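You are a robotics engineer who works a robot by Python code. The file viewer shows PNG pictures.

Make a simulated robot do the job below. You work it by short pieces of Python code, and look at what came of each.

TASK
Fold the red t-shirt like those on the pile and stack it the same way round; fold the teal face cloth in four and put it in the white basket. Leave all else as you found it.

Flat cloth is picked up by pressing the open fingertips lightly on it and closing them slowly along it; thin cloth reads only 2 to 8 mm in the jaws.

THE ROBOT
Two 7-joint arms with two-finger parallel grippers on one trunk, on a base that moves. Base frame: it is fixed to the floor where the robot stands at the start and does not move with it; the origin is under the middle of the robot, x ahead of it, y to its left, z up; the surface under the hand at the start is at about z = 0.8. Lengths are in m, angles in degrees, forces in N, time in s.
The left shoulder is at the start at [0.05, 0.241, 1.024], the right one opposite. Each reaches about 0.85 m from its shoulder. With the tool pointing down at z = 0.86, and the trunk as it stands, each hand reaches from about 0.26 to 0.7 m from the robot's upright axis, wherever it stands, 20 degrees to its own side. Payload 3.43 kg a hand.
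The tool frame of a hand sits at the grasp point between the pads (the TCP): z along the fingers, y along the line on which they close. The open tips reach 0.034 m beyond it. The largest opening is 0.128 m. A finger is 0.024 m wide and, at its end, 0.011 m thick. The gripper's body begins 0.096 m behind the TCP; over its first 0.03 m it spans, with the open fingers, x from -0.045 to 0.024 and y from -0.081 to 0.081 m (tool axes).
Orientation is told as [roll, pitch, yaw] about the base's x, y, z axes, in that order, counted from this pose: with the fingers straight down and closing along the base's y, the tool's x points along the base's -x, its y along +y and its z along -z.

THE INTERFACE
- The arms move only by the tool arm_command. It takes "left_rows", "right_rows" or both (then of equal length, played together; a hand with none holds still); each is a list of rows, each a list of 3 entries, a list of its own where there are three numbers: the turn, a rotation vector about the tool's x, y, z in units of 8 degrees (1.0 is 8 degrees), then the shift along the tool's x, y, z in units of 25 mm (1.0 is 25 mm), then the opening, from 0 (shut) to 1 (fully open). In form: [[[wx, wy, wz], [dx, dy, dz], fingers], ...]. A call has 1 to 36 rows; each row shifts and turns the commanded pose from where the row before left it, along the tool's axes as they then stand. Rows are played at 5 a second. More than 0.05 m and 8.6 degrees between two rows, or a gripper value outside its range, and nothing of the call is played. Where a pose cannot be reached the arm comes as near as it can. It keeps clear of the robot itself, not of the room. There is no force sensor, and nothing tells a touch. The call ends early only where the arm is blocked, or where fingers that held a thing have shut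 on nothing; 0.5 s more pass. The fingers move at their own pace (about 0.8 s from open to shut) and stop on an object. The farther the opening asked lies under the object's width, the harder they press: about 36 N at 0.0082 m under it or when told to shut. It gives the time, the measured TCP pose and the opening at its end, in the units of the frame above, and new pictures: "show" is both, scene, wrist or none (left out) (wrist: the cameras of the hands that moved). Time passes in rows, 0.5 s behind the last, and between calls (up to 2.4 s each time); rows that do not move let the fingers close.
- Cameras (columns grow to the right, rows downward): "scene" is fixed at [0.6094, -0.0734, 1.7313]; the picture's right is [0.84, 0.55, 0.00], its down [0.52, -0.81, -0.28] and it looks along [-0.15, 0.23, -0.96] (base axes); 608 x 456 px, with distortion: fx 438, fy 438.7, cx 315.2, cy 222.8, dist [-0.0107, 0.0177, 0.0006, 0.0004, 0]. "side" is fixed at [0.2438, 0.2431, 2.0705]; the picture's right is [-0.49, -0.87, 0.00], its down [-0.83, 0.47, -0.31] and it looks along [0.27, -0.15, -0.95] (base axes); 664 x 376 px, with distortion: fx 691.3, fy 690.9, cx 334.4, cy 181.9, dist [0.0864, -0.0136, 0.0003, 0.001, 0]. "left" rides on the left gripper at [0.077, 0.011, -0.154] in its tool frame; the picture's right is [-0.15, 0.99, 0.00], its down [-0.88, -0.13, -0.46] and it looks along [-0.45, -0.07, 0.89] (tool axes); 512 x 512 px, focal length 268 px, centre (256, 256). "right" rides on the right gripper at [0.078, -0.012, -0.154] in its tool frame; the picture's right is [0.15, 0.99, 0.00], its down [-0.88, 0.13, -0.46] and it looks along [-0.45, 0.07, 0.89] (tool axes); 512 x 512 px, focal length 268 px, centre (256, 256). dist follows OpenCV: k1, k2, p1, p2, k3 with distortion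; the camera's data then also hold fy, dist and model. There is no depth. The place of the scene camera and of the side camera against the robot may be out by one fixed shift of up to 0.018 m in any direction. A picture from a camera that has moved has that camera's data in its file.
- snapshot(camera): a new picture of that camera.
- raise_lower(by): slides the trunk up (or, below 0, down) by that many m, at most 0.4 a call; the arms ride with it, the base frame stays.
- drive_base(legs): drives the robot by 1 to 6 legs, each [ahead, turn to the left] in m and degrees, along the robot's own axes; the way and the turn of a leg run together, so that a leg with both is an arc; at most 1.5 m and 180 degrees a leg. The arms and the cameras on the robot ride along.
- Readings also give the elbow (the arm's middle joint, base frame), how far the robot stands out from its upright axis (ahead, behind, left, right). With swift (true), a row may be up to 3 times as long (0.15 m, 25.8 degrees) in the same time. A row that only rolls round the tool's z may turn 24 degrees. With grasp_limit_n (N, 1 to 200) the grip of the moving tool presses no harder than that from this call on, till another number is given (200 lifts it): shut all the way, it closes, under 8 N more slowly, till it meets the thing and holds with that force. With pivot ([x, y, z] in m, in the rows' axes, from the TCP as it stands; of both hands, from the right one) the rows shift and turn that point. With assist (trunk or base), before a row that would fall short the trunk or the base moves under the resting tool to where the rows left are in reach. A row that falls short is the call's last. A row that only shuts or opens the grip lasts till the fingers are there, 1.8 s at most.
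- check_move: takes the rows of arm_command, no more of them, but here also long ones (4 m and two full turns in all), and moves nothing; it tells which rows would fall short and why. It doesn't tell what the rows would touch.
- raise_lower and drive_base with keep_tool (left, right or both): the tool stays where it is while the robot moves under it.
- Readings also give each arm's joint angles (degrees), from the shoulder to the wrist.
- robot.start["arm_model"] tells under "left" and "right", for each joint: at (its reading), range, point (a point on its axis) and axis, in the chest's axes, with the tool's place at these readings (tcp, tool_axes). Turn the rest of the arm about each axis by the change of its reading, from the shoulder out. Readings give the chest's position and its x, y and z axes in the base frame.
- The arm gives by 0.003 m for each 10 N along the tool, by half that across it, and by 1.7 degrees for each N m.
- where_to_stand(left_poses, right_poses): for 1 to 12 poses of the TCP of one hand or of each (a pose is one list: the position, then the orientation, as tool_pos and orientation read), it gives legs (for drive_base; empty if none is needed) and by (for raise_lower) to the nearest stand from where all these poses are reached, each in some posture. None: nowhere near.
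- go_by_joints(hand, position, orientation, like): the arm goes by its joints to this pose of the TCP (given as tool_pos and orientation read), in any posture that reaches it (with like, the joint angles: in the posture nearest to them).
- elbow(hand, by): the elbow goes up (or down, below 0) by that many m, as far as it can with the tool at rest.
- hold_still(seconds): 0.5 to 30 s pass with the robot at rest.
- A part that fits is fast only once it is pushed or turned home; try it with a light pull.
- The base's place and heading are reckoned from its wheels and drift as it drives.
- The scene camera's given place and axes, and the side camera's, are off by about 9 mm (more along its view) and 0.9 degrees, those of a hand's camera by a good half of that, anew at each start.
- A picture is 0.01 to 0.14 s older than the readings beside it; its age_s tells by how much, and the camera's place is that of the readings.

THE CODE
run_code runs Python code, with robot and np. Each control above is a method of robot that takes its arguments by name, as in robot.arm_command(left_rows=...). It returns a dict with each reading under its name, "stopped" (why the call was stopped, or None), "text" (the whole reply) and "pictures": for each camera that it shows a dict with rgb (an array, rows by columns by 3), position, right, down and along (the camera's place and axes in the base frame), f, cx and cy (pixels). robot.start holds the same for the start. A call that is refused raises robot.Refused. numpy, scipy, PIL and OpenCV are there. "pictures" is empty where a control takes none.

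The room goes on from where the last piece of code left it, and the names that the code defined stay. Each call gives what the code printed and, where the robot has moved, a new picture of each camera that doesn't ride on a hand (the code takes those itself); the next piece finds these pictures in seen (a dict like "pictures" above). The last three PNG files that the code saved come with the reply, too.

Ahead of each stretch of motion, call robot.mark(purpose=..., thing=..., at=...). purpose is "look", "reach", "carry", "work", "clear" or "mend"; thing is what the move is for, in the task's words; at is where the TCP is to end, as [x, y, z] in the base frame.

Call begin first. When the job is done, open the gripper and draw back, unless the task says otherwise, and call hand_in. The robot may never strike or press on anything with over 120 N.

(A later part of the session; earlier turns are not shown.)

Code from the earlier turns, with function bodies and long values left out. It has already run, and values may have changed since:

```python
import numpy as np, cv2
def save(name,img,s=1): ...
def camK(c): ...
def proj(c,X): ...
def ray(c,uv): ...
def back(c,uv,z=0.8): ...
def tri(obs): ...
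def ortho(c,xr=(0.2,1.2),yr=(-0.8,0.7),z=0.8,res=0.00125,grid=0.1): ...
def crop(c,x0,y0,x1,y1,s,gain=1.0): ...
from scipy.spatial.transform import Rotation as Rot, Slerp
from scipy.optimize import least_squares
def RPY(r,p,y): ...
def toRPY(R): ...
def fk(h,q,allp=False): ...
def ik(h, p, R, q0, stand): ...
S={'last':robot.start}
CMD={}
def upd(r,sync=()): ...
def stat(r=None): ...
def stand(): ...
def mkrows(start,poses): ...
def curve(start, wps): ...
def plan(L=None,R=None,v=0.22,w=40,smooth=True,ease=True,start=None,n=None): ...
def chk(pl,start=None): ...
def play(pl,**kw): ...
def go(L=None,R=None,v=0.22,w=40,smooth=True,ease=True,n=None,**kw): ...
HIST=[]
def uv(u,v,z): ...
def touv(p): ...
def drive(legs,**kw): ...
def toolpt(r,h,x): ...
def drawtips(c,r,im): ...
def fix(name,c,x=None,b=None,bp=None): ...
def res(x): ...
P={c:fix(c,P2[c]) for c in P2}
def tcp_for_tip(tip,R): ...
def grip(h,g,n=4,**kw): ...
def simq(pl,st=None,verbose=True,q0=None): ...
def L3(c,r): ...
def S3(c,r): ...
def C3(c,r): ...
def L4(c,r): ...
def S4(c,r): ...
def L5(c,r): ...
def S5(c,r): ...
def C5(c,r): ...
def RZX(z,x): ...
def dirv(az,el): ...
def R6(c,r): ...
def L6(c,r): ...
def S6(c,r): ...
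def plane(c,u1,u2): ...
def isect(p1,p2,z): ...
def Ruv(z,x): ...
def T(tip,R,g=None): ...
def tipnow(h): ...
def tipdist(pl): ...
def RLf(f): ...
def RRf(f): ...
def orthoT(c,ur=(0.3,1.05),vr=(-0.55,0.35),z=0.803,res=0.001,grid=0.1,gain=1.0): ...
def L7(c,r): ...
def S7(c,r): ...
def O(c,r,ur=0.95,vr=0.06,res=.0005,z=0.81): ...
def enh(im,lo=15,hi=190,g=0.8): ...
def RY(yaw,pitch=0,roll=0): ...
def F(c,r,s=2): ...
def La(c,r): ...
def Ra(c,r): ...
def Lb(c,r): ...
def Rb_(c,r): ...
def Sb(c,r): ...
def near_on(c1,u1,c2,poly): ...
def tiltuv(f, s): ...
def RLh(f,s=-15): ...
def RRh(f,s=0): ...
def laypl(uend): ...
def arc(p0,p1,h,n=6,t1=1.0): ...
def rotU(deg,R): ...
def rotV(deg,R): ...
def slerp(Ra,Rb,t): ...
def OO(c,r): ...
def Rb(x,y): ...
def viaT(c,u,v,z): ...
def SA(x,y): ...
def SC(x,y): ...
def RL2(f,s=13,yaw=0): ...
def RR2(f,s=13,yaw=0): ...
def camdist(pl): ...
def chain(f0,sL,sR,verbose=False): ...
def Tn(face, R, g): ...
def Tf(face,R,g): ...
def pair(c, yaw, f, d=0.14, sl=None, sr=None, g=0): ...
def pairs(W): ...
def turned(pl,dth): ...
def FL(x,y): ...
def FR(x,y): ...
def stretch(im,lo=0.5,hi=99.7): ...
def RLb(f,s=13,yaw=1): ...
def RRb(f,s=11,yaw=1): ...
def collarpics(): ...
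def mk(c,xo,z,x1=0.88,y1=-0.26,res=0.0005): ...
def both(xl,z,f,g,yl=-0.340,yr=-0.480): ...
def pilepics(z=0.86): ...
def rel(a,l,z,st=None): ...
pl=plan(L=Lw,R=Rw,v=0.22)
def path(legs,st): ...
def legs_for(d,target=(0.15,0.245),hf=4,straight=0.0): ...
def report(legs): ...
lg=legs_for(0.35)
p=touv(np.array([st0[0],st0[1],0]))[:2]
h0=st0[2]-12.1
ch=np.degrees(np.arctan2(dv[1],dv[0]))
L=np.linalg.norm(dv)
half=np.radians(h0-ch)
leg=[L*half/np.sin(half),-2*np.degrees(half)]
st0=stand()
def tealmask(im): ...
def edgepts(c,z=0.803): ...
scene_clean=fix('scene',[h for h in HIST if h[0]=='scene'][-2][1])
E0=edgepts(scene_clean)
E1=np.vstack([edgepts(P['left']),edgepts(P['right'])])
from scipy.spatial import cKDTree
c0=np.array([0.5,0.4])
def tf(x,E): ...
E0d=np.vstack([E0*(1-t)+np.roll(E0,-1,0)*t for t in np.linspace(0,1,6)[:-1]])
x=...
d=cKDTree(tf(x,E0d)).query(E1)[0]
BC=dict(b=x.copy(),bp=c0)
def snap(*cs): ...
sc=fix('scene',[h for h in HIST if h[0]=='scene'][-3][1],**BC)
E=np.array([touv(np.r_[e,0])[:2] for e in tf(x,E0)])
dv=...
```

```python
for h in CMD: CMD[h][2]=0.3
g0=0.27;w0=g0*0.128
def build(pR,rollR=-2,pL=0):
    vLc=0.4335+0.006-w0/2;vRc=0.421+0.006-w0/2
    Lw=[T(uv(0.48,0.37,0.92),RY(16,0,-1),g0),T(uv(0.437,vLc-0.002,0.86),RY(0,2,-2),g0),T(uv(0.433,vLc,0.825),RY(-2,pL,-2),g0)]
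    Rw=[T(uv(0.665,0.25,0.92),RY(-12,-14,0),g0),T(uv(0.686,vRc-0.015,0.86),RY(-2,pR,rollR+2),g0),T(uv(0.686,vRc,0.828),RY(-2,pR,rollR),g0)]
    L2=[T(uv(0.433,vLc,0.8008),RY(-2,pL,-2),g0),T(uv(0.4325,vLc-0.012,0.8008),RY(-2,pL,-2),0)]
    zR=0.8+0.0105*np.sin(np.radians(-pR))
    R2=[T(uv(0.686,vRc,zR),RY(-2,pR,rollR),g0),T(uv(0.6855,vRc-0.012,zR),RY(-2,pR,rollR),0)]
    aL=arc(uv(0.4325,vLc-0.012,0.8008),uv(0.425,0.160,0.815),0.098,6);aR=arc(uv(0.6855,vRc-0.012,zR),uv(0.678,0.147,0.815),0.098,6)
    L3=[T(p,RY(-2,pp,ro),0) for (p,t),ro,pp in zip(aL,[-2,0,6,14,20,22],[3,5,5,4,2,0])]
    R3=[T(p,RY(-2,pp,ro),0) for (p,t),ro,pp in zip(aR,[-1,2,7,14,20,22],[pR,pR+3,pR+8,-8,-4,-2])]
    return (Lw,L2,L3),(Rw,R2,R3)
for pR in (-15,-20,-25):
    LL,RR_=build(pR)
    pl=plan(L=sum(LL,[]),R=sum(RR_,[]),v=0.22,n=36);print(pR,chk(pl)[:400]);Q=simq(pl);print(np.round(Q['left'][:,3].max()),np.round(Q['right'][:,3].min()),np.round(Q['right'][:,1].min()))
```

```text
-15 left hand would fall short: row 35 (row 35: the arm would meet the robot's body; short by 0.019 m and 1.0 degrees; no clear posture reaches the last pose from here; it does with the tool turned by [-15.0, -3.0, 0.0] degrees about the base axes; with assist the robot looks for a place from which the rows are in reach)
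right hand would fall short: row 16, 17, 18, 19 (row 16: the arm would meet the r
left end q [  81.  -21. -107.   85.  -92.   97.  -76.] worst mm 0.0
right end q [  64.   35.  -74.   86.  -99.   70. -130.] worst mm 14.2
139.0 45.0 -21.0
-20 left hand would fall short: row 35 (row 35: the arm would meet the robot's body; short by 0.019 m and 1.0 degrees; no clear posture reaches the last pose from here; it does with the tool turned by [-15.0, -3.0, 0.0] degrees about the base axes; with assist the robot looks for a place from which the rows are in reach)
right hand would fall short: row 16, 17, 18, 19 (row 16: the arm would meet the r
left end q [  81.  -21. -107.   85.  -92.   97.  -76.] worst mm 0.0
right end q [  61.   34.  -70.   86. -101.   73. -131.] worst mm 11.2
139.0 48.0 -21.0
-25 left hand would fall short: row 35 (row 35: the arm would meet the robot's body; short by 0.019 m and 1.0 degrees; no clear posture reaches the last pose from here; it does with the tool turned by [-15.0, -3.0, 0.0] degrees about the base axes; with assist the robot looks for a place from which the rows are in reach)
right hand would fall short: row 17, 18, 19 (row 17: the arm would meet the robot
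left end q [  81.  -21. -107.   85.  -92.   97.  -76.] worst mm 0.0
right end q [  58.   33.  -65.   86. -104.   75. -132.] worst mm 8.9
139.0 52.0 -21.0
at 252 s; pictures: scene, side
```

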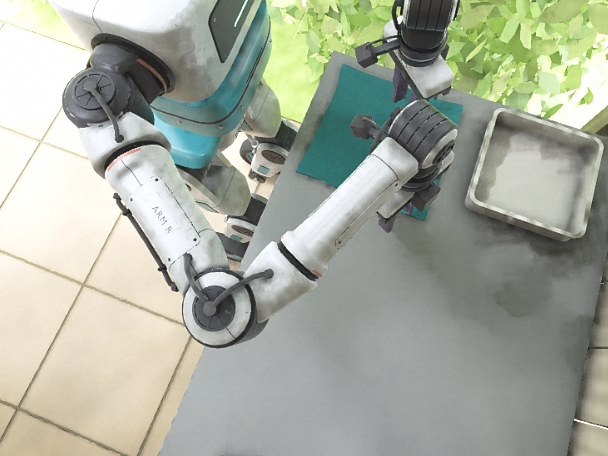

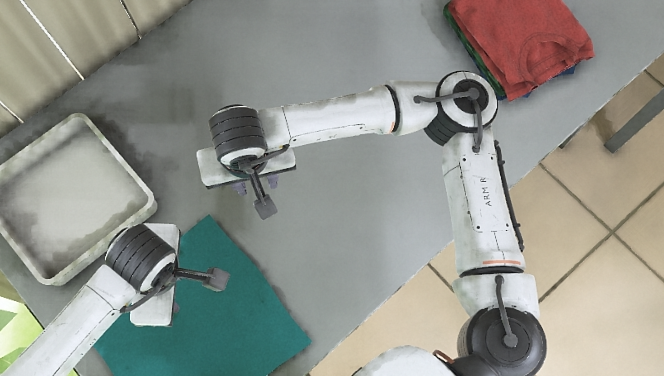

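```python
st0=stand()
def emu(W,dth,dx=0):
    b=np.array([st0[0],st0[1],0]);Rz=Rot.from_euler('z',-dth,degrees=True).as_matrix()
    hd=np.radians(st0[2]+dth);sh=dx*np.array([np.cos(hd),np.sin(hd),0])
    return [(b+Rz@(p-b-sh),Rz@R,g) for p,R,g in W]
def build(pR,yR=-2,rollEndL=10):
    vLc=0.4335+0.006-w0/2;vRc=0.421+0.006-w0/2
    Lw=[T(uv(0.48,0.37,0.92),RY(16,0,-1),g0),T(uv(0.437,vLc-0.002,0.86),RY(0,2,-2),g0),T(uv(0.433,vLc,0.825),RY(-2,0,-2),g0)]
    Rw=[T(uv(0.665,0.25,0.92),RY(-12,-14,0),g0),T(uv(0.686,vRc-0.015,0.86),RY(yR,pR,0),g0),T(uv(0.686,vRc,0.828),RY(yR,pR,-2),g0)]
    L2=[T(uv(0.433,vLc,0.8008),RY(-2,0,-2),g0),T(uv(0.4325,vLc-0.012,0.8008),RY(-2,0,-2),0)]
    zR=0.8+0.0105*np.sin(np.radians(-pR))
    R2=[T(uv(0.686,vRc,zR),RY(yR,pR,-2),g0),T(uv(0.6855,vRc-0.012,zR),RY(yR,pR,-2),0)]
    aL=arc(uv(0.4325,vLc-0.012,0.8008),uv(0.425,0.160,0.815),0.098,6);aR=arc(uv(0.6855,vRc-0.012,zR),uv(0.678,0.147,0.815),0.098,6)
    k=rollEndL/22
    L3=[T(p,RY(-2,pp,ro),0) for (p,t),ro,pp in zip(aL,[-2,0,6*k,14*k,20*k,22*k],[3,5,5,4,3,3])]
    R3=[T(p,RY(yy,pp,ro),0) for (p,t),ro,pp,yy in zip(aR,[0,3,7,12,16,18],[pR,pR+3,pR+6,-8,-4,-2],np.linspace(yR,-2-(yR+2),6))]
    return (Lw,L2,L3),(Rw,R2,R3)
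for dth,pR,yR,re in [(0,-20,15,10),(0,-25,20,10),(4,-18,-2,10),(4,-18,8,10),(6,-15,-2,8),(8,-15,-2,5)]:
    LL,RR_=build(pR,yR,re)
    pl=plan(L=emu(sum(LL,[]),dth),R=emu(sum(RR_,[]),dth),v=0.22,n=36);t=chk(pl)
    print(dth,pR,yR,re,[l[:130] for l in t.split('\n')])
```

```text
0 -20 15 10 ["right hand would fall short: row 18, 19 (row 18: the arm would meet the robot's body; short by 0.014 m and 1.0 degrees; another po"]
0 -25 20 10 ['every row is in reach']
4 -18 -2 10 ["right hand would fall short: row 17, 18, 19 (row 17: the arm would meet the robot's body; short by 0.01 m and 0.0 degrees; another"]
4 -18 8 10 ["right hand would fall short: row 18, 19 (row 18: the arm would meet the robot's body; short by 0.012 m and 0.0 degrees; another po"]
6 -15 -2 8 ["right hand would fall short: row 18, 19 (row 18: the arm would meet the robot's body; short by 0.016 m and 1.0 degrees; another po"]
8 -15 -2 5 ["right hand would fall short: row 19 (row 19: the arm would meet the robot's body; short by 0.006 m and 0.0 degrees; another postur"]
at 252 s; pictures: scene, side
```

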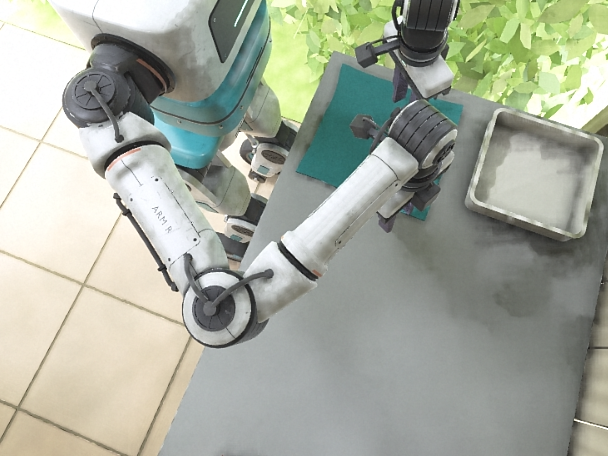

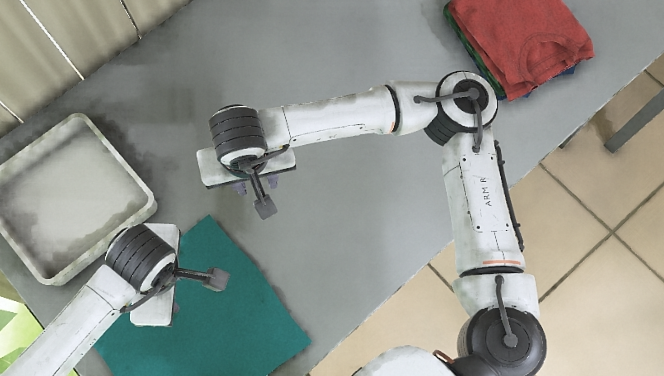

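```python
pR,yR=-26,20
vLc=0.4335+0.006-w0/2;vRc=0.421+0.009-w0/2*np.cos(np.radians(yR))
Lw=[T(uv(0.48,0.37,0.92),RY(16,0,-1),g0),T(uv(0.437,vLc-0.002,0.86),RY(0,2,-2),g0),T(uv(0.433,vLc,0.822),RY(-2,0,-2),g0)]
Rw=[T(uv(0.67,0.25,0.92),RY(0,-16,0),g0),T(uv(0.692,vRc-0.018,0.86),RY(yR-2,pR,0),g0),T(uv(0.692,vRc,0.826),RY(yR,pR,-2),g0)]
pl=plan(L=Lw,R=Rw,v=0.22);t=chk(pl);print(len(pl['left']),t)
def clothpics(ur=(0.35,0.78),vr=(0.08,0.48),z=0.803,cams=('left','right','scene','side'),res=0.00085):
    snap('scene','side','left','right')
    save('a.png',np.hstack([orthoT(P[c],ur,vr,z=z,res=res,grid=0.05,gain=1.25) for c in cams]))
    save('c.png',np.hstack([P['left']['rgb'][::-1,::-1],P['right']['rgb'][::-1,::-1]]),1.8)
if 'every row' in t:
    play(pl);stat();clothpics()
```

```text
11 every row is in reach
t 254.7 stopped None base [0.1102, 0.2513, 13.5] chest [0.108, 0.2481, 1.1908]
  left [0.3355 0.5051 0.856 ] [-1.9  0.   9.9] open 0.0339 cmd [0.3347 0.5048 0.856 ] q [81.9, 57.5, -106.2, 138.3, -110.0, 76.4, -100.3]
  right [0.5771 0.5427 0.8557] [ -2.  -25.9  32. ] open 0.0342 cmd [0.5766 0.5427 0.8565] q [77.0, -17.5, -97.8, 56.4, -122.8, 68.8, -115.8]
at 255 s; pictures: scene, side, a.png, c.png
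```

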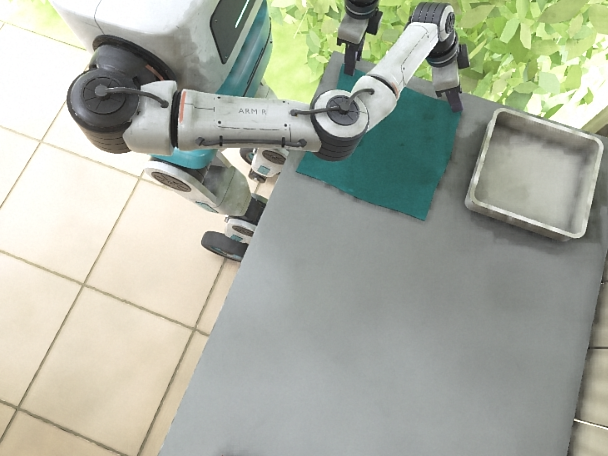

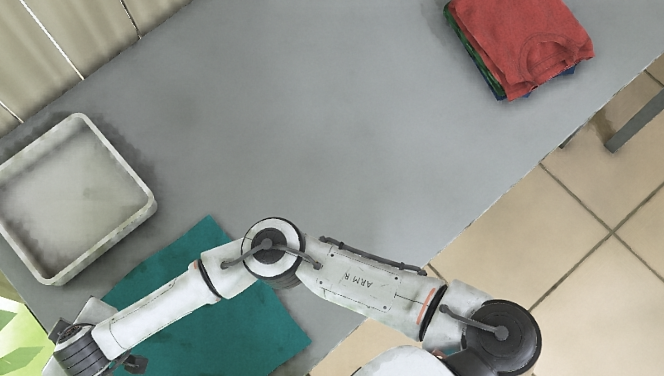

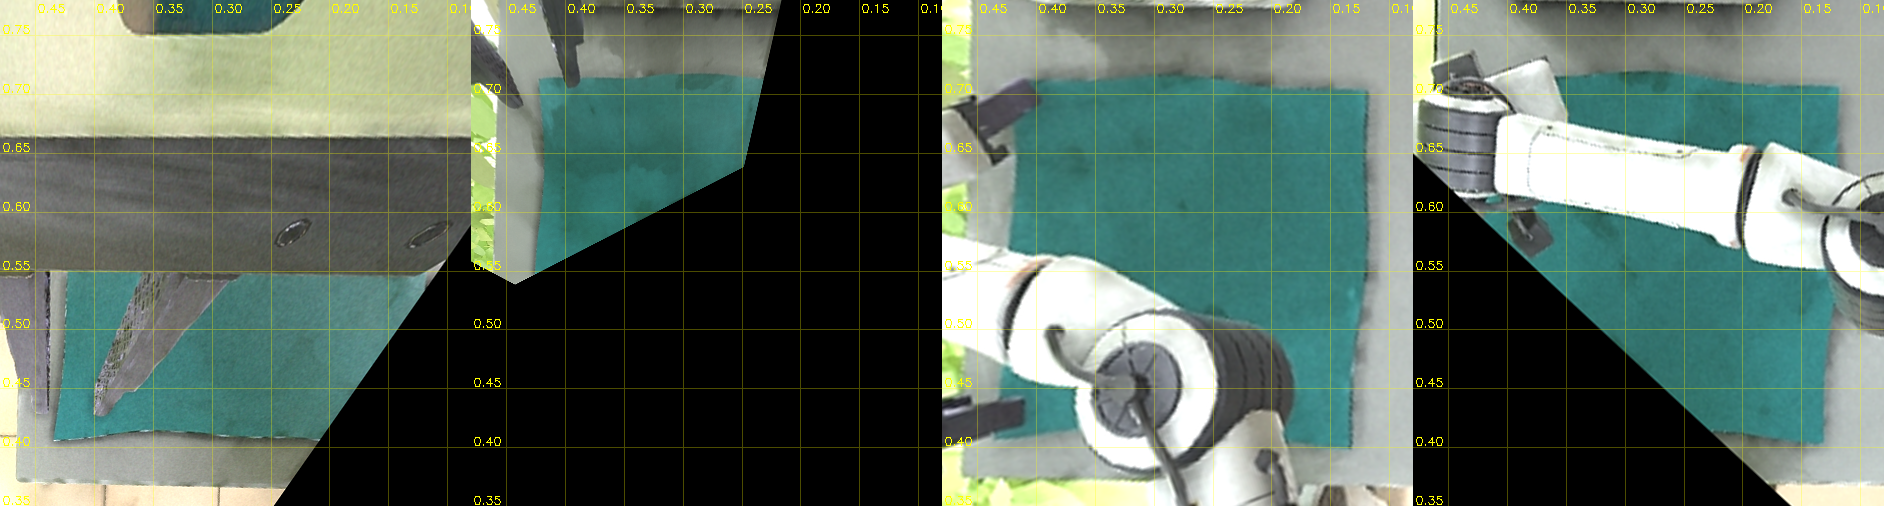

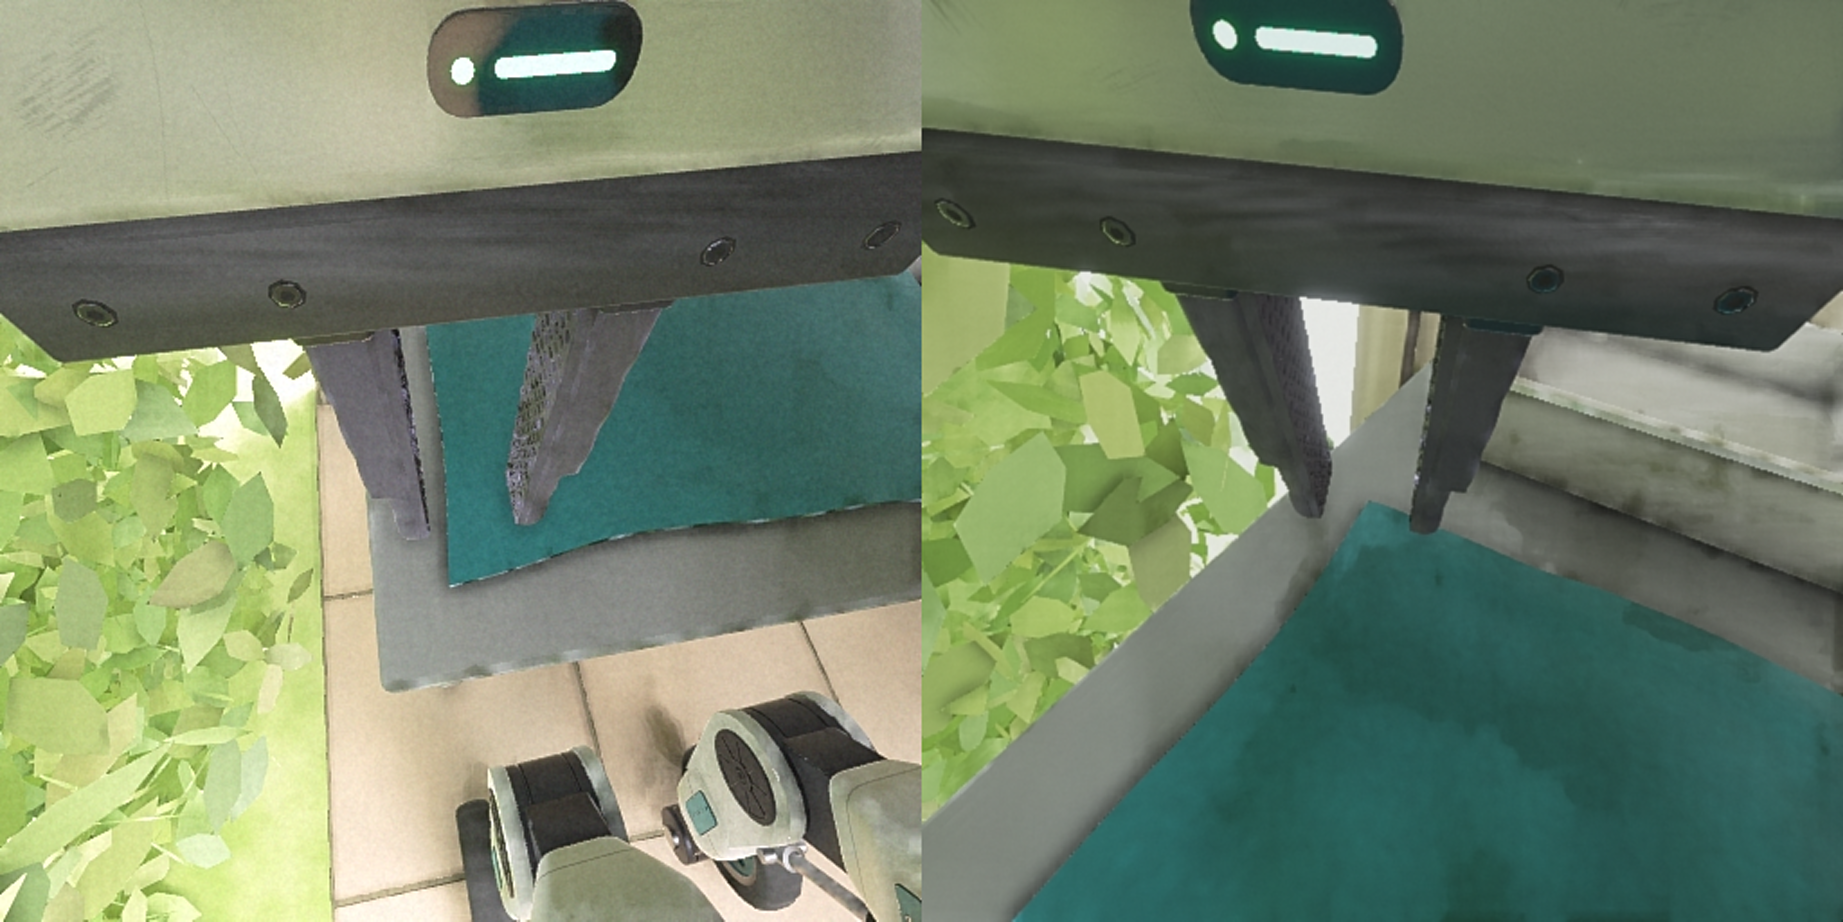

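```python
zR=0.8002+0.0105*np.sin(np.radians(-pR))
pl=plan(L=[T(uv(0.432,vLc-0.001,0.8005),RY(-2,0,-2),g0)],R=[T(uv(0.690,vRc,zR),RY(yR,pR,-2),g0)],v=0.06);t=chk(pl);print(t)
if 'every row' in t:
    play(pl);stat()
    pl=plan(L=[T(uv(0.4315,vLc-0.012,0.8005),RY(-2,0,-2),0)],R=[T(uv(0.694,vRc-0.0105,zR),RY(yR,pR,-2),0)],n=6,ease=False);t=chk(pl);print(t)
    if 'every row' in t:
        play(pl);stat();clothpics()
        save('b.png',np.hstack([enh(P['left']['rgb'][::-1,::-1][220:360,200:340].copy()),enh(P['right']['rgb'][::-1,::-1][220:360,170:310].copy())]),6)
```

```text
right hand would fall short: row 1, 2, 3 (row 1: the arm would meet the robot's body; short by 0.005 m and 0.0 degrees; the last pose is in reach with the trunk moved by -0.05 m; with assist the robot looks for a place from which the rows are in reach)
at 255 s; pictures: scene, side
```

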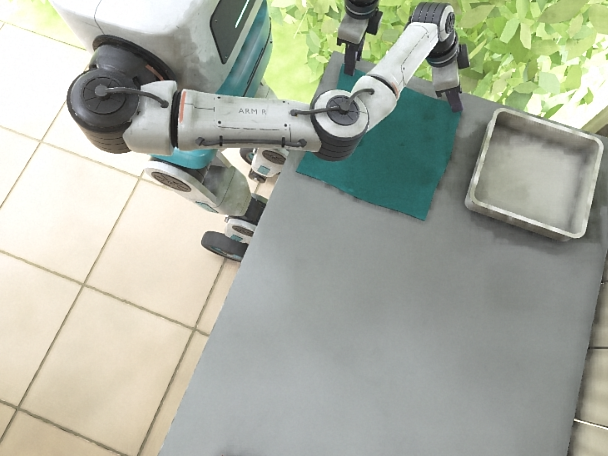

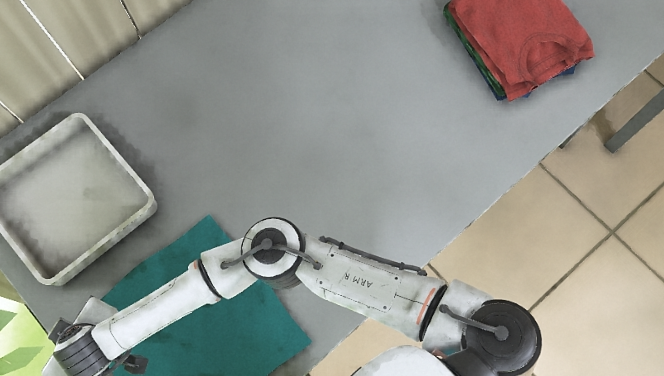

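```python
for pR_,yR_,ro in [(-26,24,-2),(-28,24,-2),(-28,26,-1),(-30,26,-2),(-26,20,1),(-32,28,-2)]:
    zR=0.8002+0.0105*np.sin(np.radians(-pR_));c_=np.cos(np.radians(yR_));s_=np.sin(np.radians(yR_))
    vv=0.421+0.010-w0/2*c_
    pl=plan(L=[T(uv(0.432,vLc-0.001,0.8005),RY(-2,0,-2),g0)],R=[T(uv(0.690,vv,zR),RY(yR_,pR_,ro),g0)],v=0.06);print(pR_,yR_,ro,chk(pl)[:140])
```

```text
-26 24 -2 every row is in reach
-28 24 -2 every row is in reach
-28 26 -1 every row is in reach
-30 26 -2 every row is in reach
-26 20 1 every row is in reach
-32 28 -2 every row is in reach
at 255 s; pictures: scene, side
```

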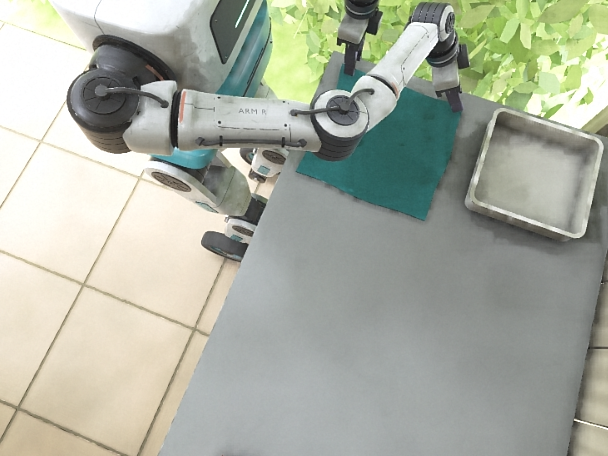

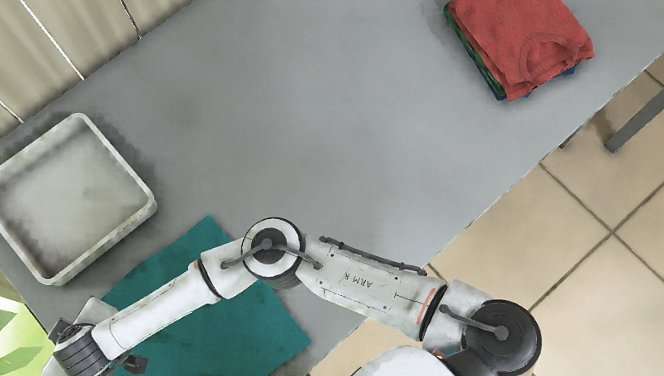

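```python
pR,yR=-26,24
zR=0.8002+0.0105*np.sin(np.radians(-pR));vRc=0.421+0.010-w0/2*np.cos(np.radians(yR))
pl=plan(L=[T(uv(0.432,vLc-0.001,0.8005),RY(-2,0,-2),g0)],R=[T(uv(0.690,vRc,zR),RY(yR,pR,-1.5),g0)],v=0.06);t=chk(pl);print(t)
if 'every row' in t:
    play(pl);stat()
    pl=plan(L=[T(uv(0.4315,vLc-0.012,0.8005),RY(-2,0,-2),0)],R=[T(uv(0.6945,vRc-0.0105,zR),RY(yR,pR,-1.5),0)],n=6,ease=False);t=chk(pl);print(t)
    if 'every row' in t:
        play(pl);stat();clothpics()
        save('b.png',np.hstack([enh(P['left']['rgb'][::-1,::-1][220:360,200:340].copy()),enh(P['right']['rgb'][::-1,::-1][220:360,170:310].copy())]),6)
```

```text
every row is in reach
t 255.7 stopped None base [0.1102, 0.2513, 13.5] chest [0.107, 0.2479, 1.1993]
  left [0.3351 0.5039 0.8362] [-2.  -0.1  9.9] open 0.0339 cmd [0.3339 0.5036 0.8345] q [77.9, 56.3, -108.2, 135.7, -115.3, 73.7, -100.0]
  right [0.5758 0.5423 0.8386] [ -1.6 -26.4  36.3] open 0.0346 cmd [0.5751 0.5426 0.8354] q [74.4, -16.3, -99.7, 56.3, -123.8, 64.1, -119.3]
every row is in reach
t 257.2 stopped None base [0.1102, 0.2513, 13.5] chest [0.107, 0.2481, 1.1989]
  left [0.3377 0.4943 0.8367] [-1.9 -0.4  9.9] open 0.0061 cmd [0.3357 0.4927 0.8345] q [77.6, 54.0, -107.7, 135.6, -115.6, 74.5, -97.8]
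  right [0.5803 0.5355 0.8393] [ -1.4 -26.2  36.4] open 0.0064 cmd [0.5817 0.5332 0.8354] q [74.8, -14.6, -99.6, 58.0, -123.4, 63.9, -119.7]
at 257 s; pictures: scene, side, a.png, c.png, b.png
```

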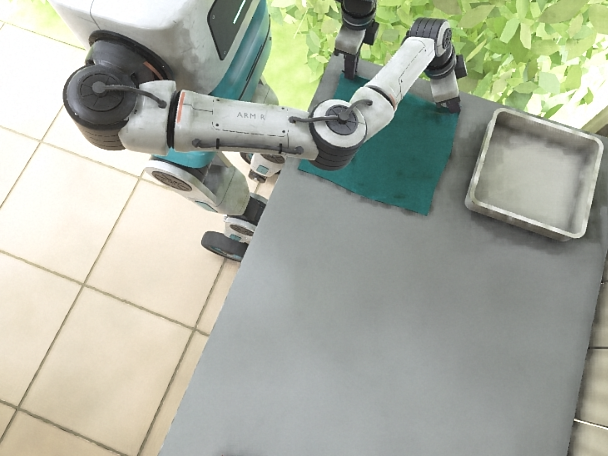

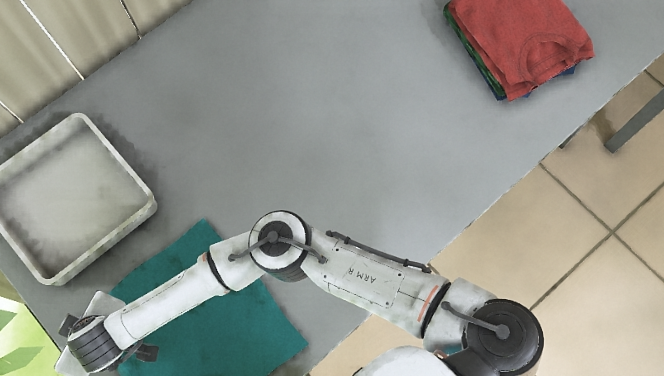

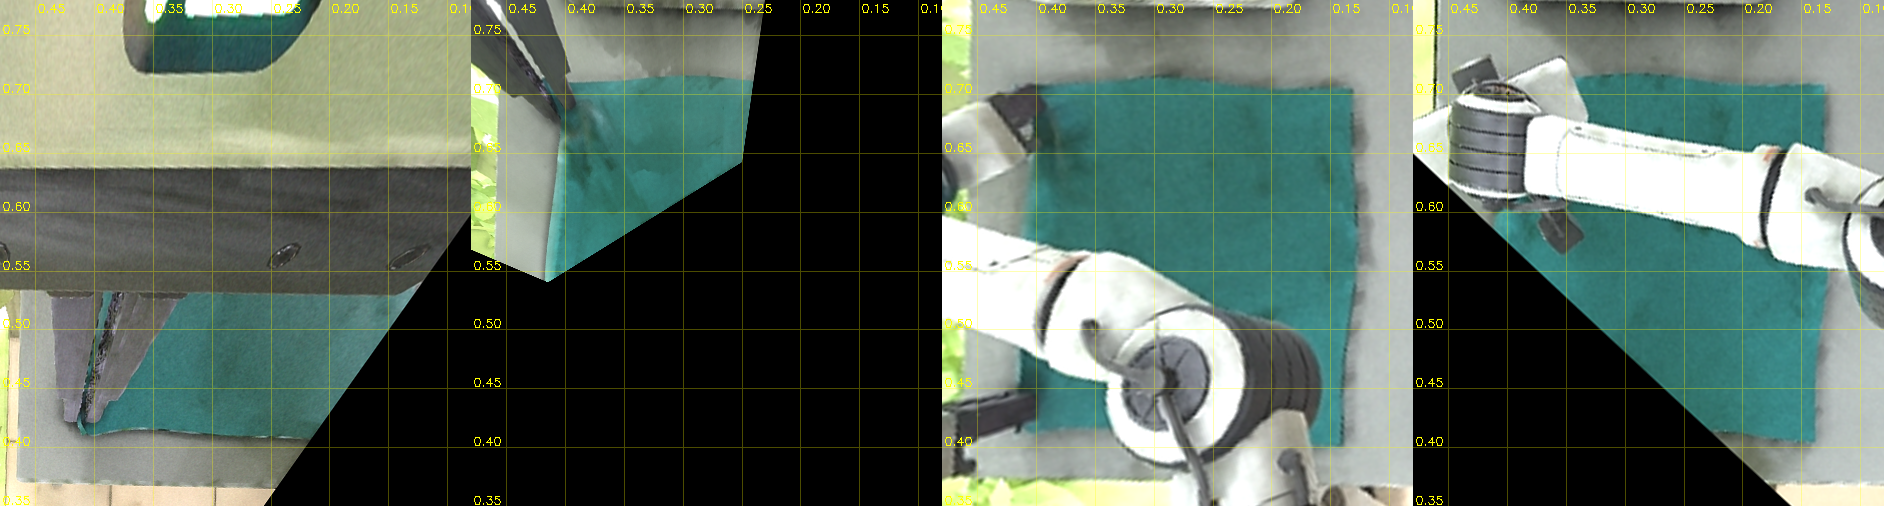

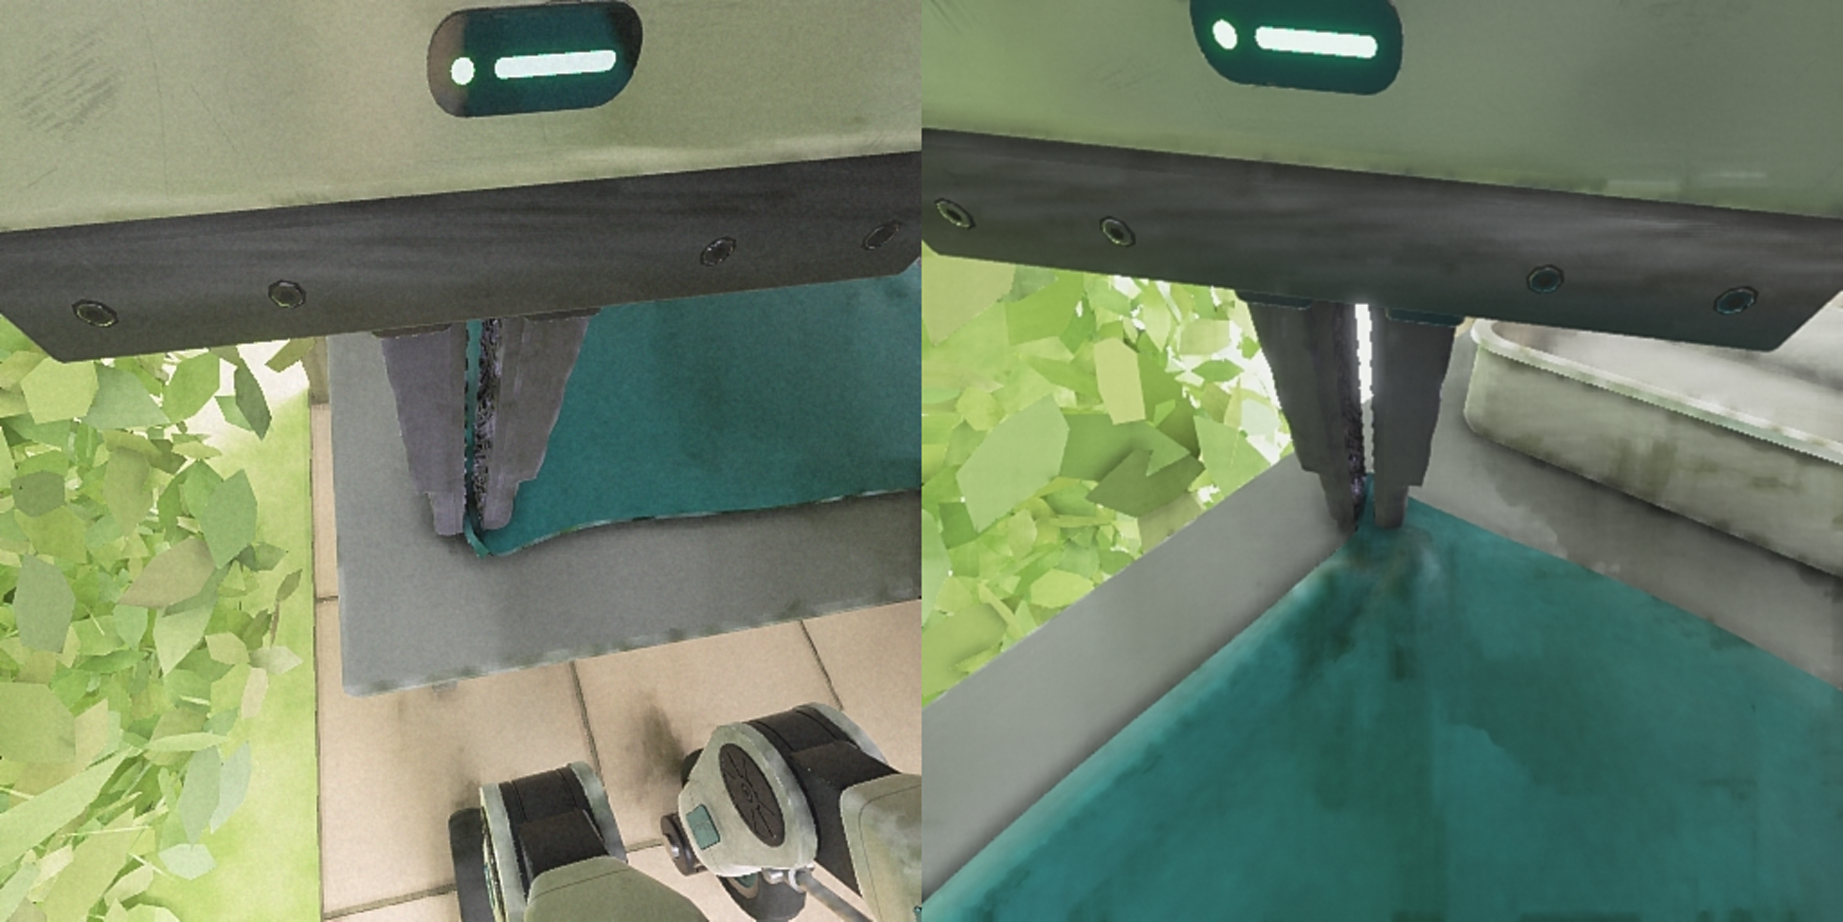

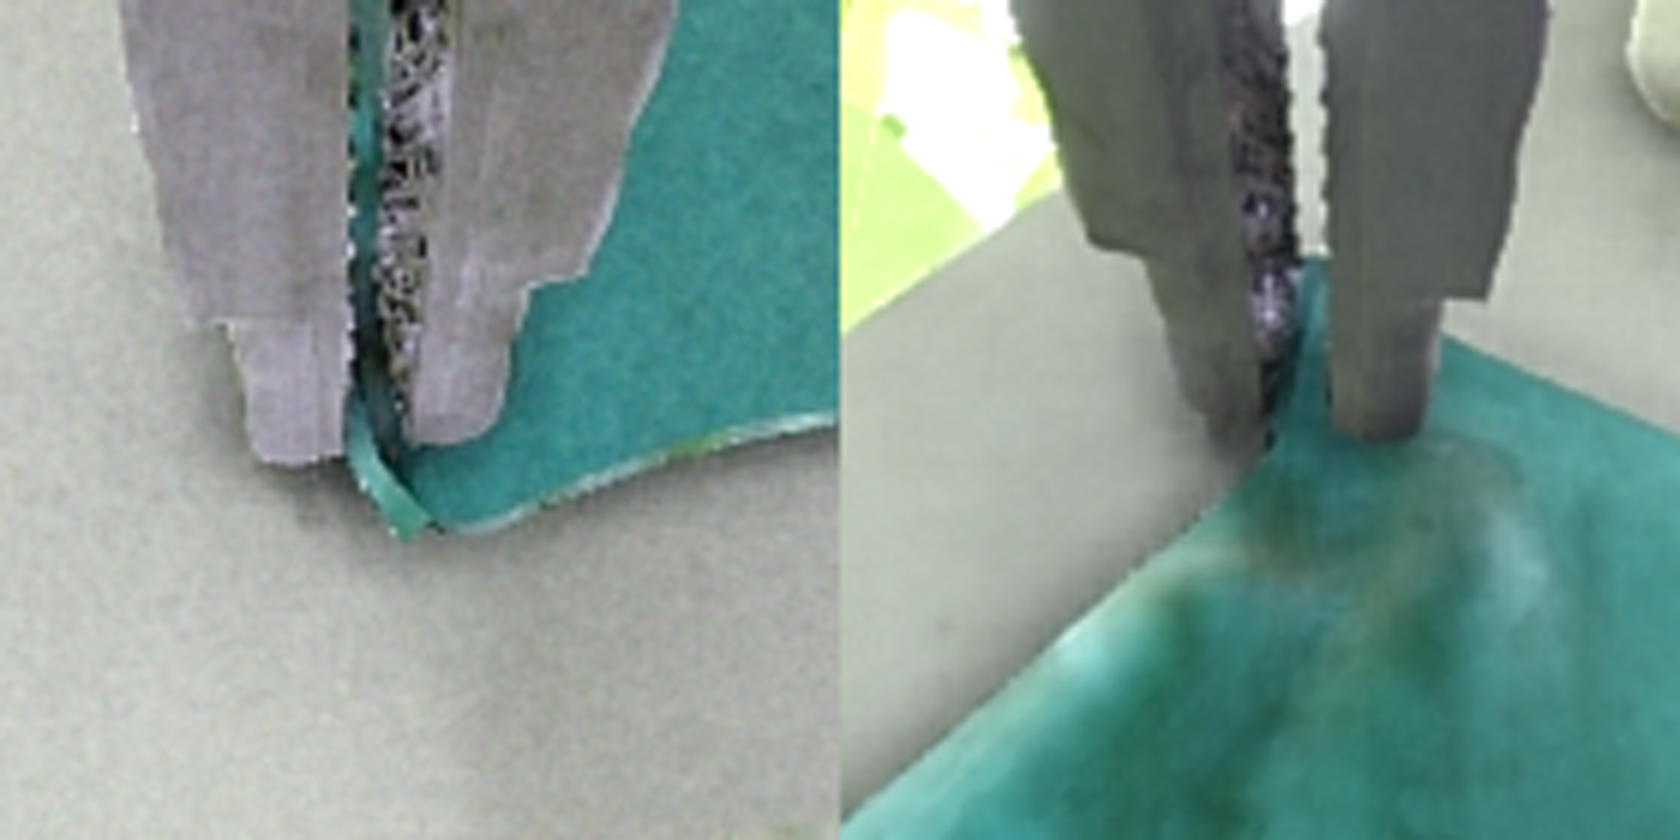

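```python
robot.mark(purpose='work',thing='teal face cloth (first fold)',at=list(uv(0.425,0.16,0.848)))
aL=arc(tipnow('left'),uv(0.4245,0.163,0.814),0.098,6);aR=arc(tipnow('right'),uv(0.6875,0.153,0.816),0.098,6)
L3=[T(p,RY(-2,pp,ro),0) for (p,t),ro,pp in zip(aL,[-2,0,4,8,11,12],[3,5,5,4,3,3])]
R3=[T(p,RY(yy,pp,ro),0) for (p,t),ro,pp,yy in zip(aR,[1,4,8,13,17,19],[-26,-24,-20,-16,-13,-12],[23,18,10,2,-5,-8])]
pl=plan(L=L3,R=R3,v=0.2);t=chk(pl);print(len(pl['left']),t,tipdist(pl))
if 'every row' in t:
    play(pl);stat();clothpics(z=0.806)
```

```text
10 every row is in reach [0.263 0.263 0.263 0.263 0.263 0.263 0.263 0.263 0.263 0.263]
t 259.8 stopped None base [0.1102, 0.2513, 13.5] chest [0.1077, 0.2483, 1.1992]
  left [0.3848 0.2419 0.847 ] [12.2  3.  10. ] open 0.0058 cmd [0.3839 0.2417 0.8472] q [81.6, -11.3, -105.9, 94.1, -93.6, 87.8, -77.1]
  right [0.6348 0.2816 0.8477] [ 19.  -11.9   4.3] open 0.0035 cmd [0.6343 0.2822 0.8474] q [70.1, 36.0, -87.3, 95.2, -111.4, 60.7, -111.3]
at 260 s; pictures: scene, side, a.png, c.png
```

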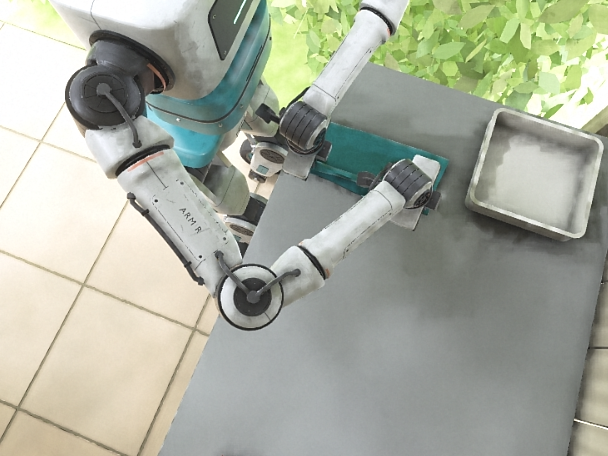

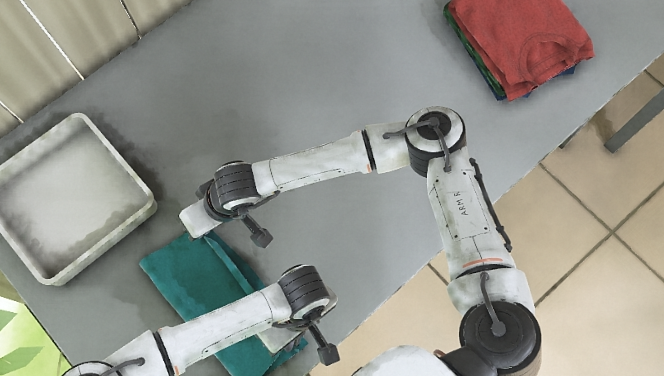

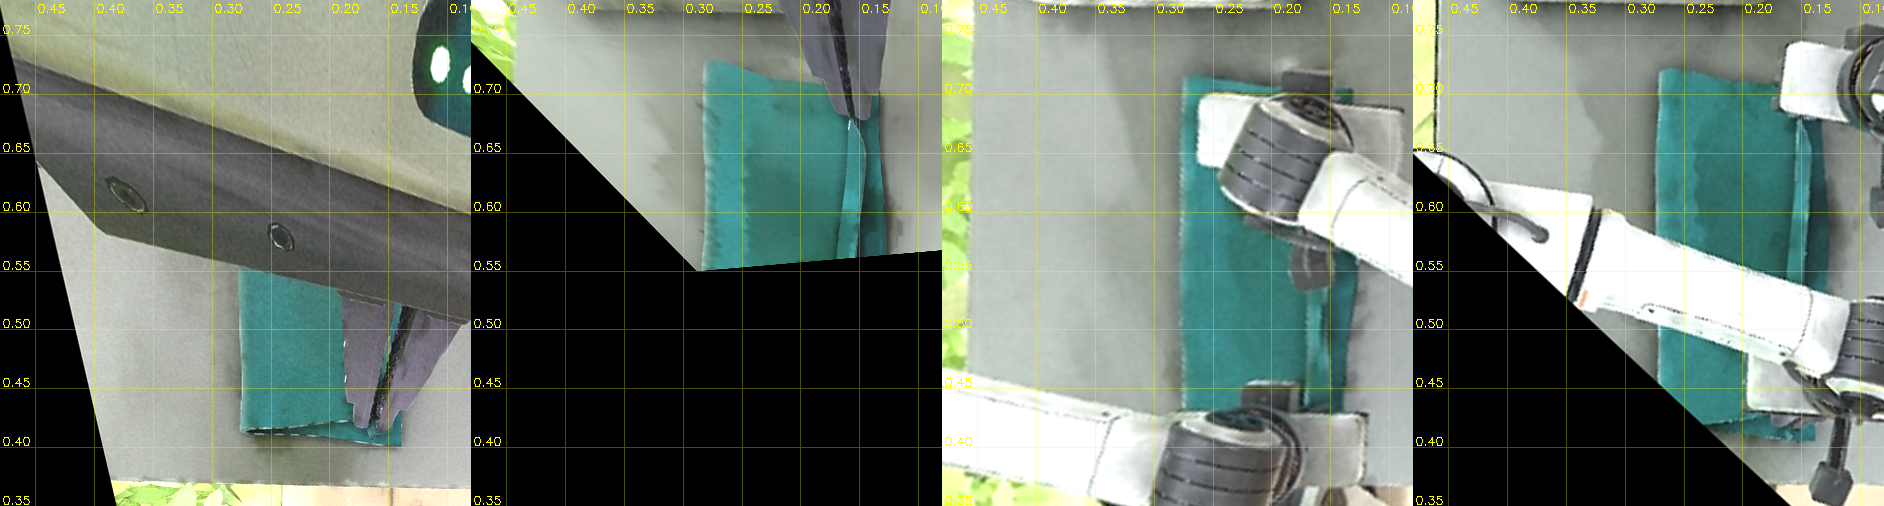

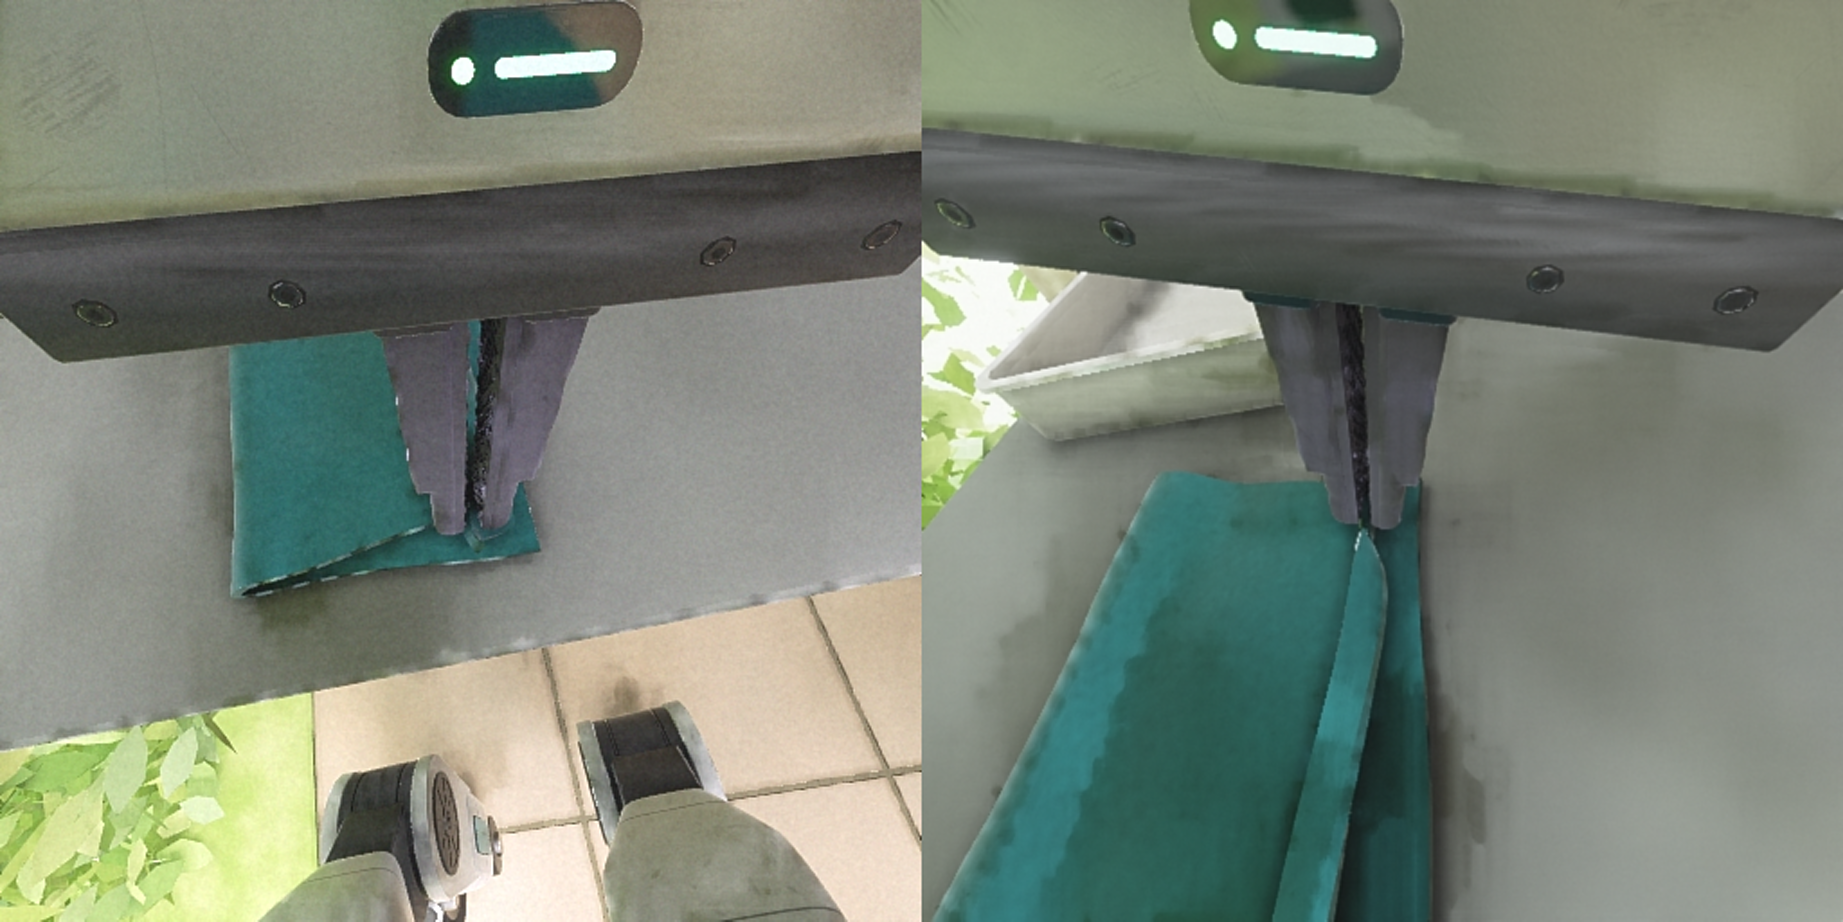

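```python
robot.mark(purpose='mend',thing='teal face cloth (first fold, edge to edge)',at=list(uv(0.425,0.188,0.847)))
Lw=[T(uv(0.4245,0.19,0.85),RY(-2,3,12),0),T(uv(0.424,0.228,0.885),RY(-2,3,14),0),T(uv(0.423,0.202,0.85),RY(-2,3,17),0),T(uv(0.422,0.188,0.814),RY(-2,3,19),0)]
Rw=[T(uv(0.6875,0.175,0.85),RY(-8,-12,19),0),T(uv(0.687,0.210,0.885),RY(-7,-12,20),0),T(uv(0.686,0.183,0.85),RY(-7,-12,22),0),T(uv(0.685,0.168,0.816),RY(-7,-12,24),0)]
pl=plan(L=Lw,R=Rw,v=0.14);t=chk(pl);print(len(pl['left']),t,tipdist(pl))
if 'every row' in t:
    play(pl);stat();clothpics(z=0.808,vr=(0.08,0.36),res=0.0006)
```

```text
8 every row is in reach [0.263 0.263 0.264 0.264 0.264 0.264 0.264 0.264]
t 261.9 stopped None base [0.1102, 0.2514, 13.5] chest [0.1075, 0.2485, 1.1992]
  left [0.3775 0.2624 0.8468] [18.9  2.8 10.1] open 0.0035 cmd [0.3768 0.2617 0.8461] q [82.3, -13.0, -107.9, 93.1, -91.2, 92.0, -76.4]
  right [0.6298 0.2939 0.8479] [ 23.7 -11.8   5.4] open 0.0035 cmd [0.6294 0.2935 0.8464] q [67.9, 36.8, -85.5, 95.3, -109.6, 56.6, -115.0]
at 262 s; pictures: scene, side, a.png, c.png
```

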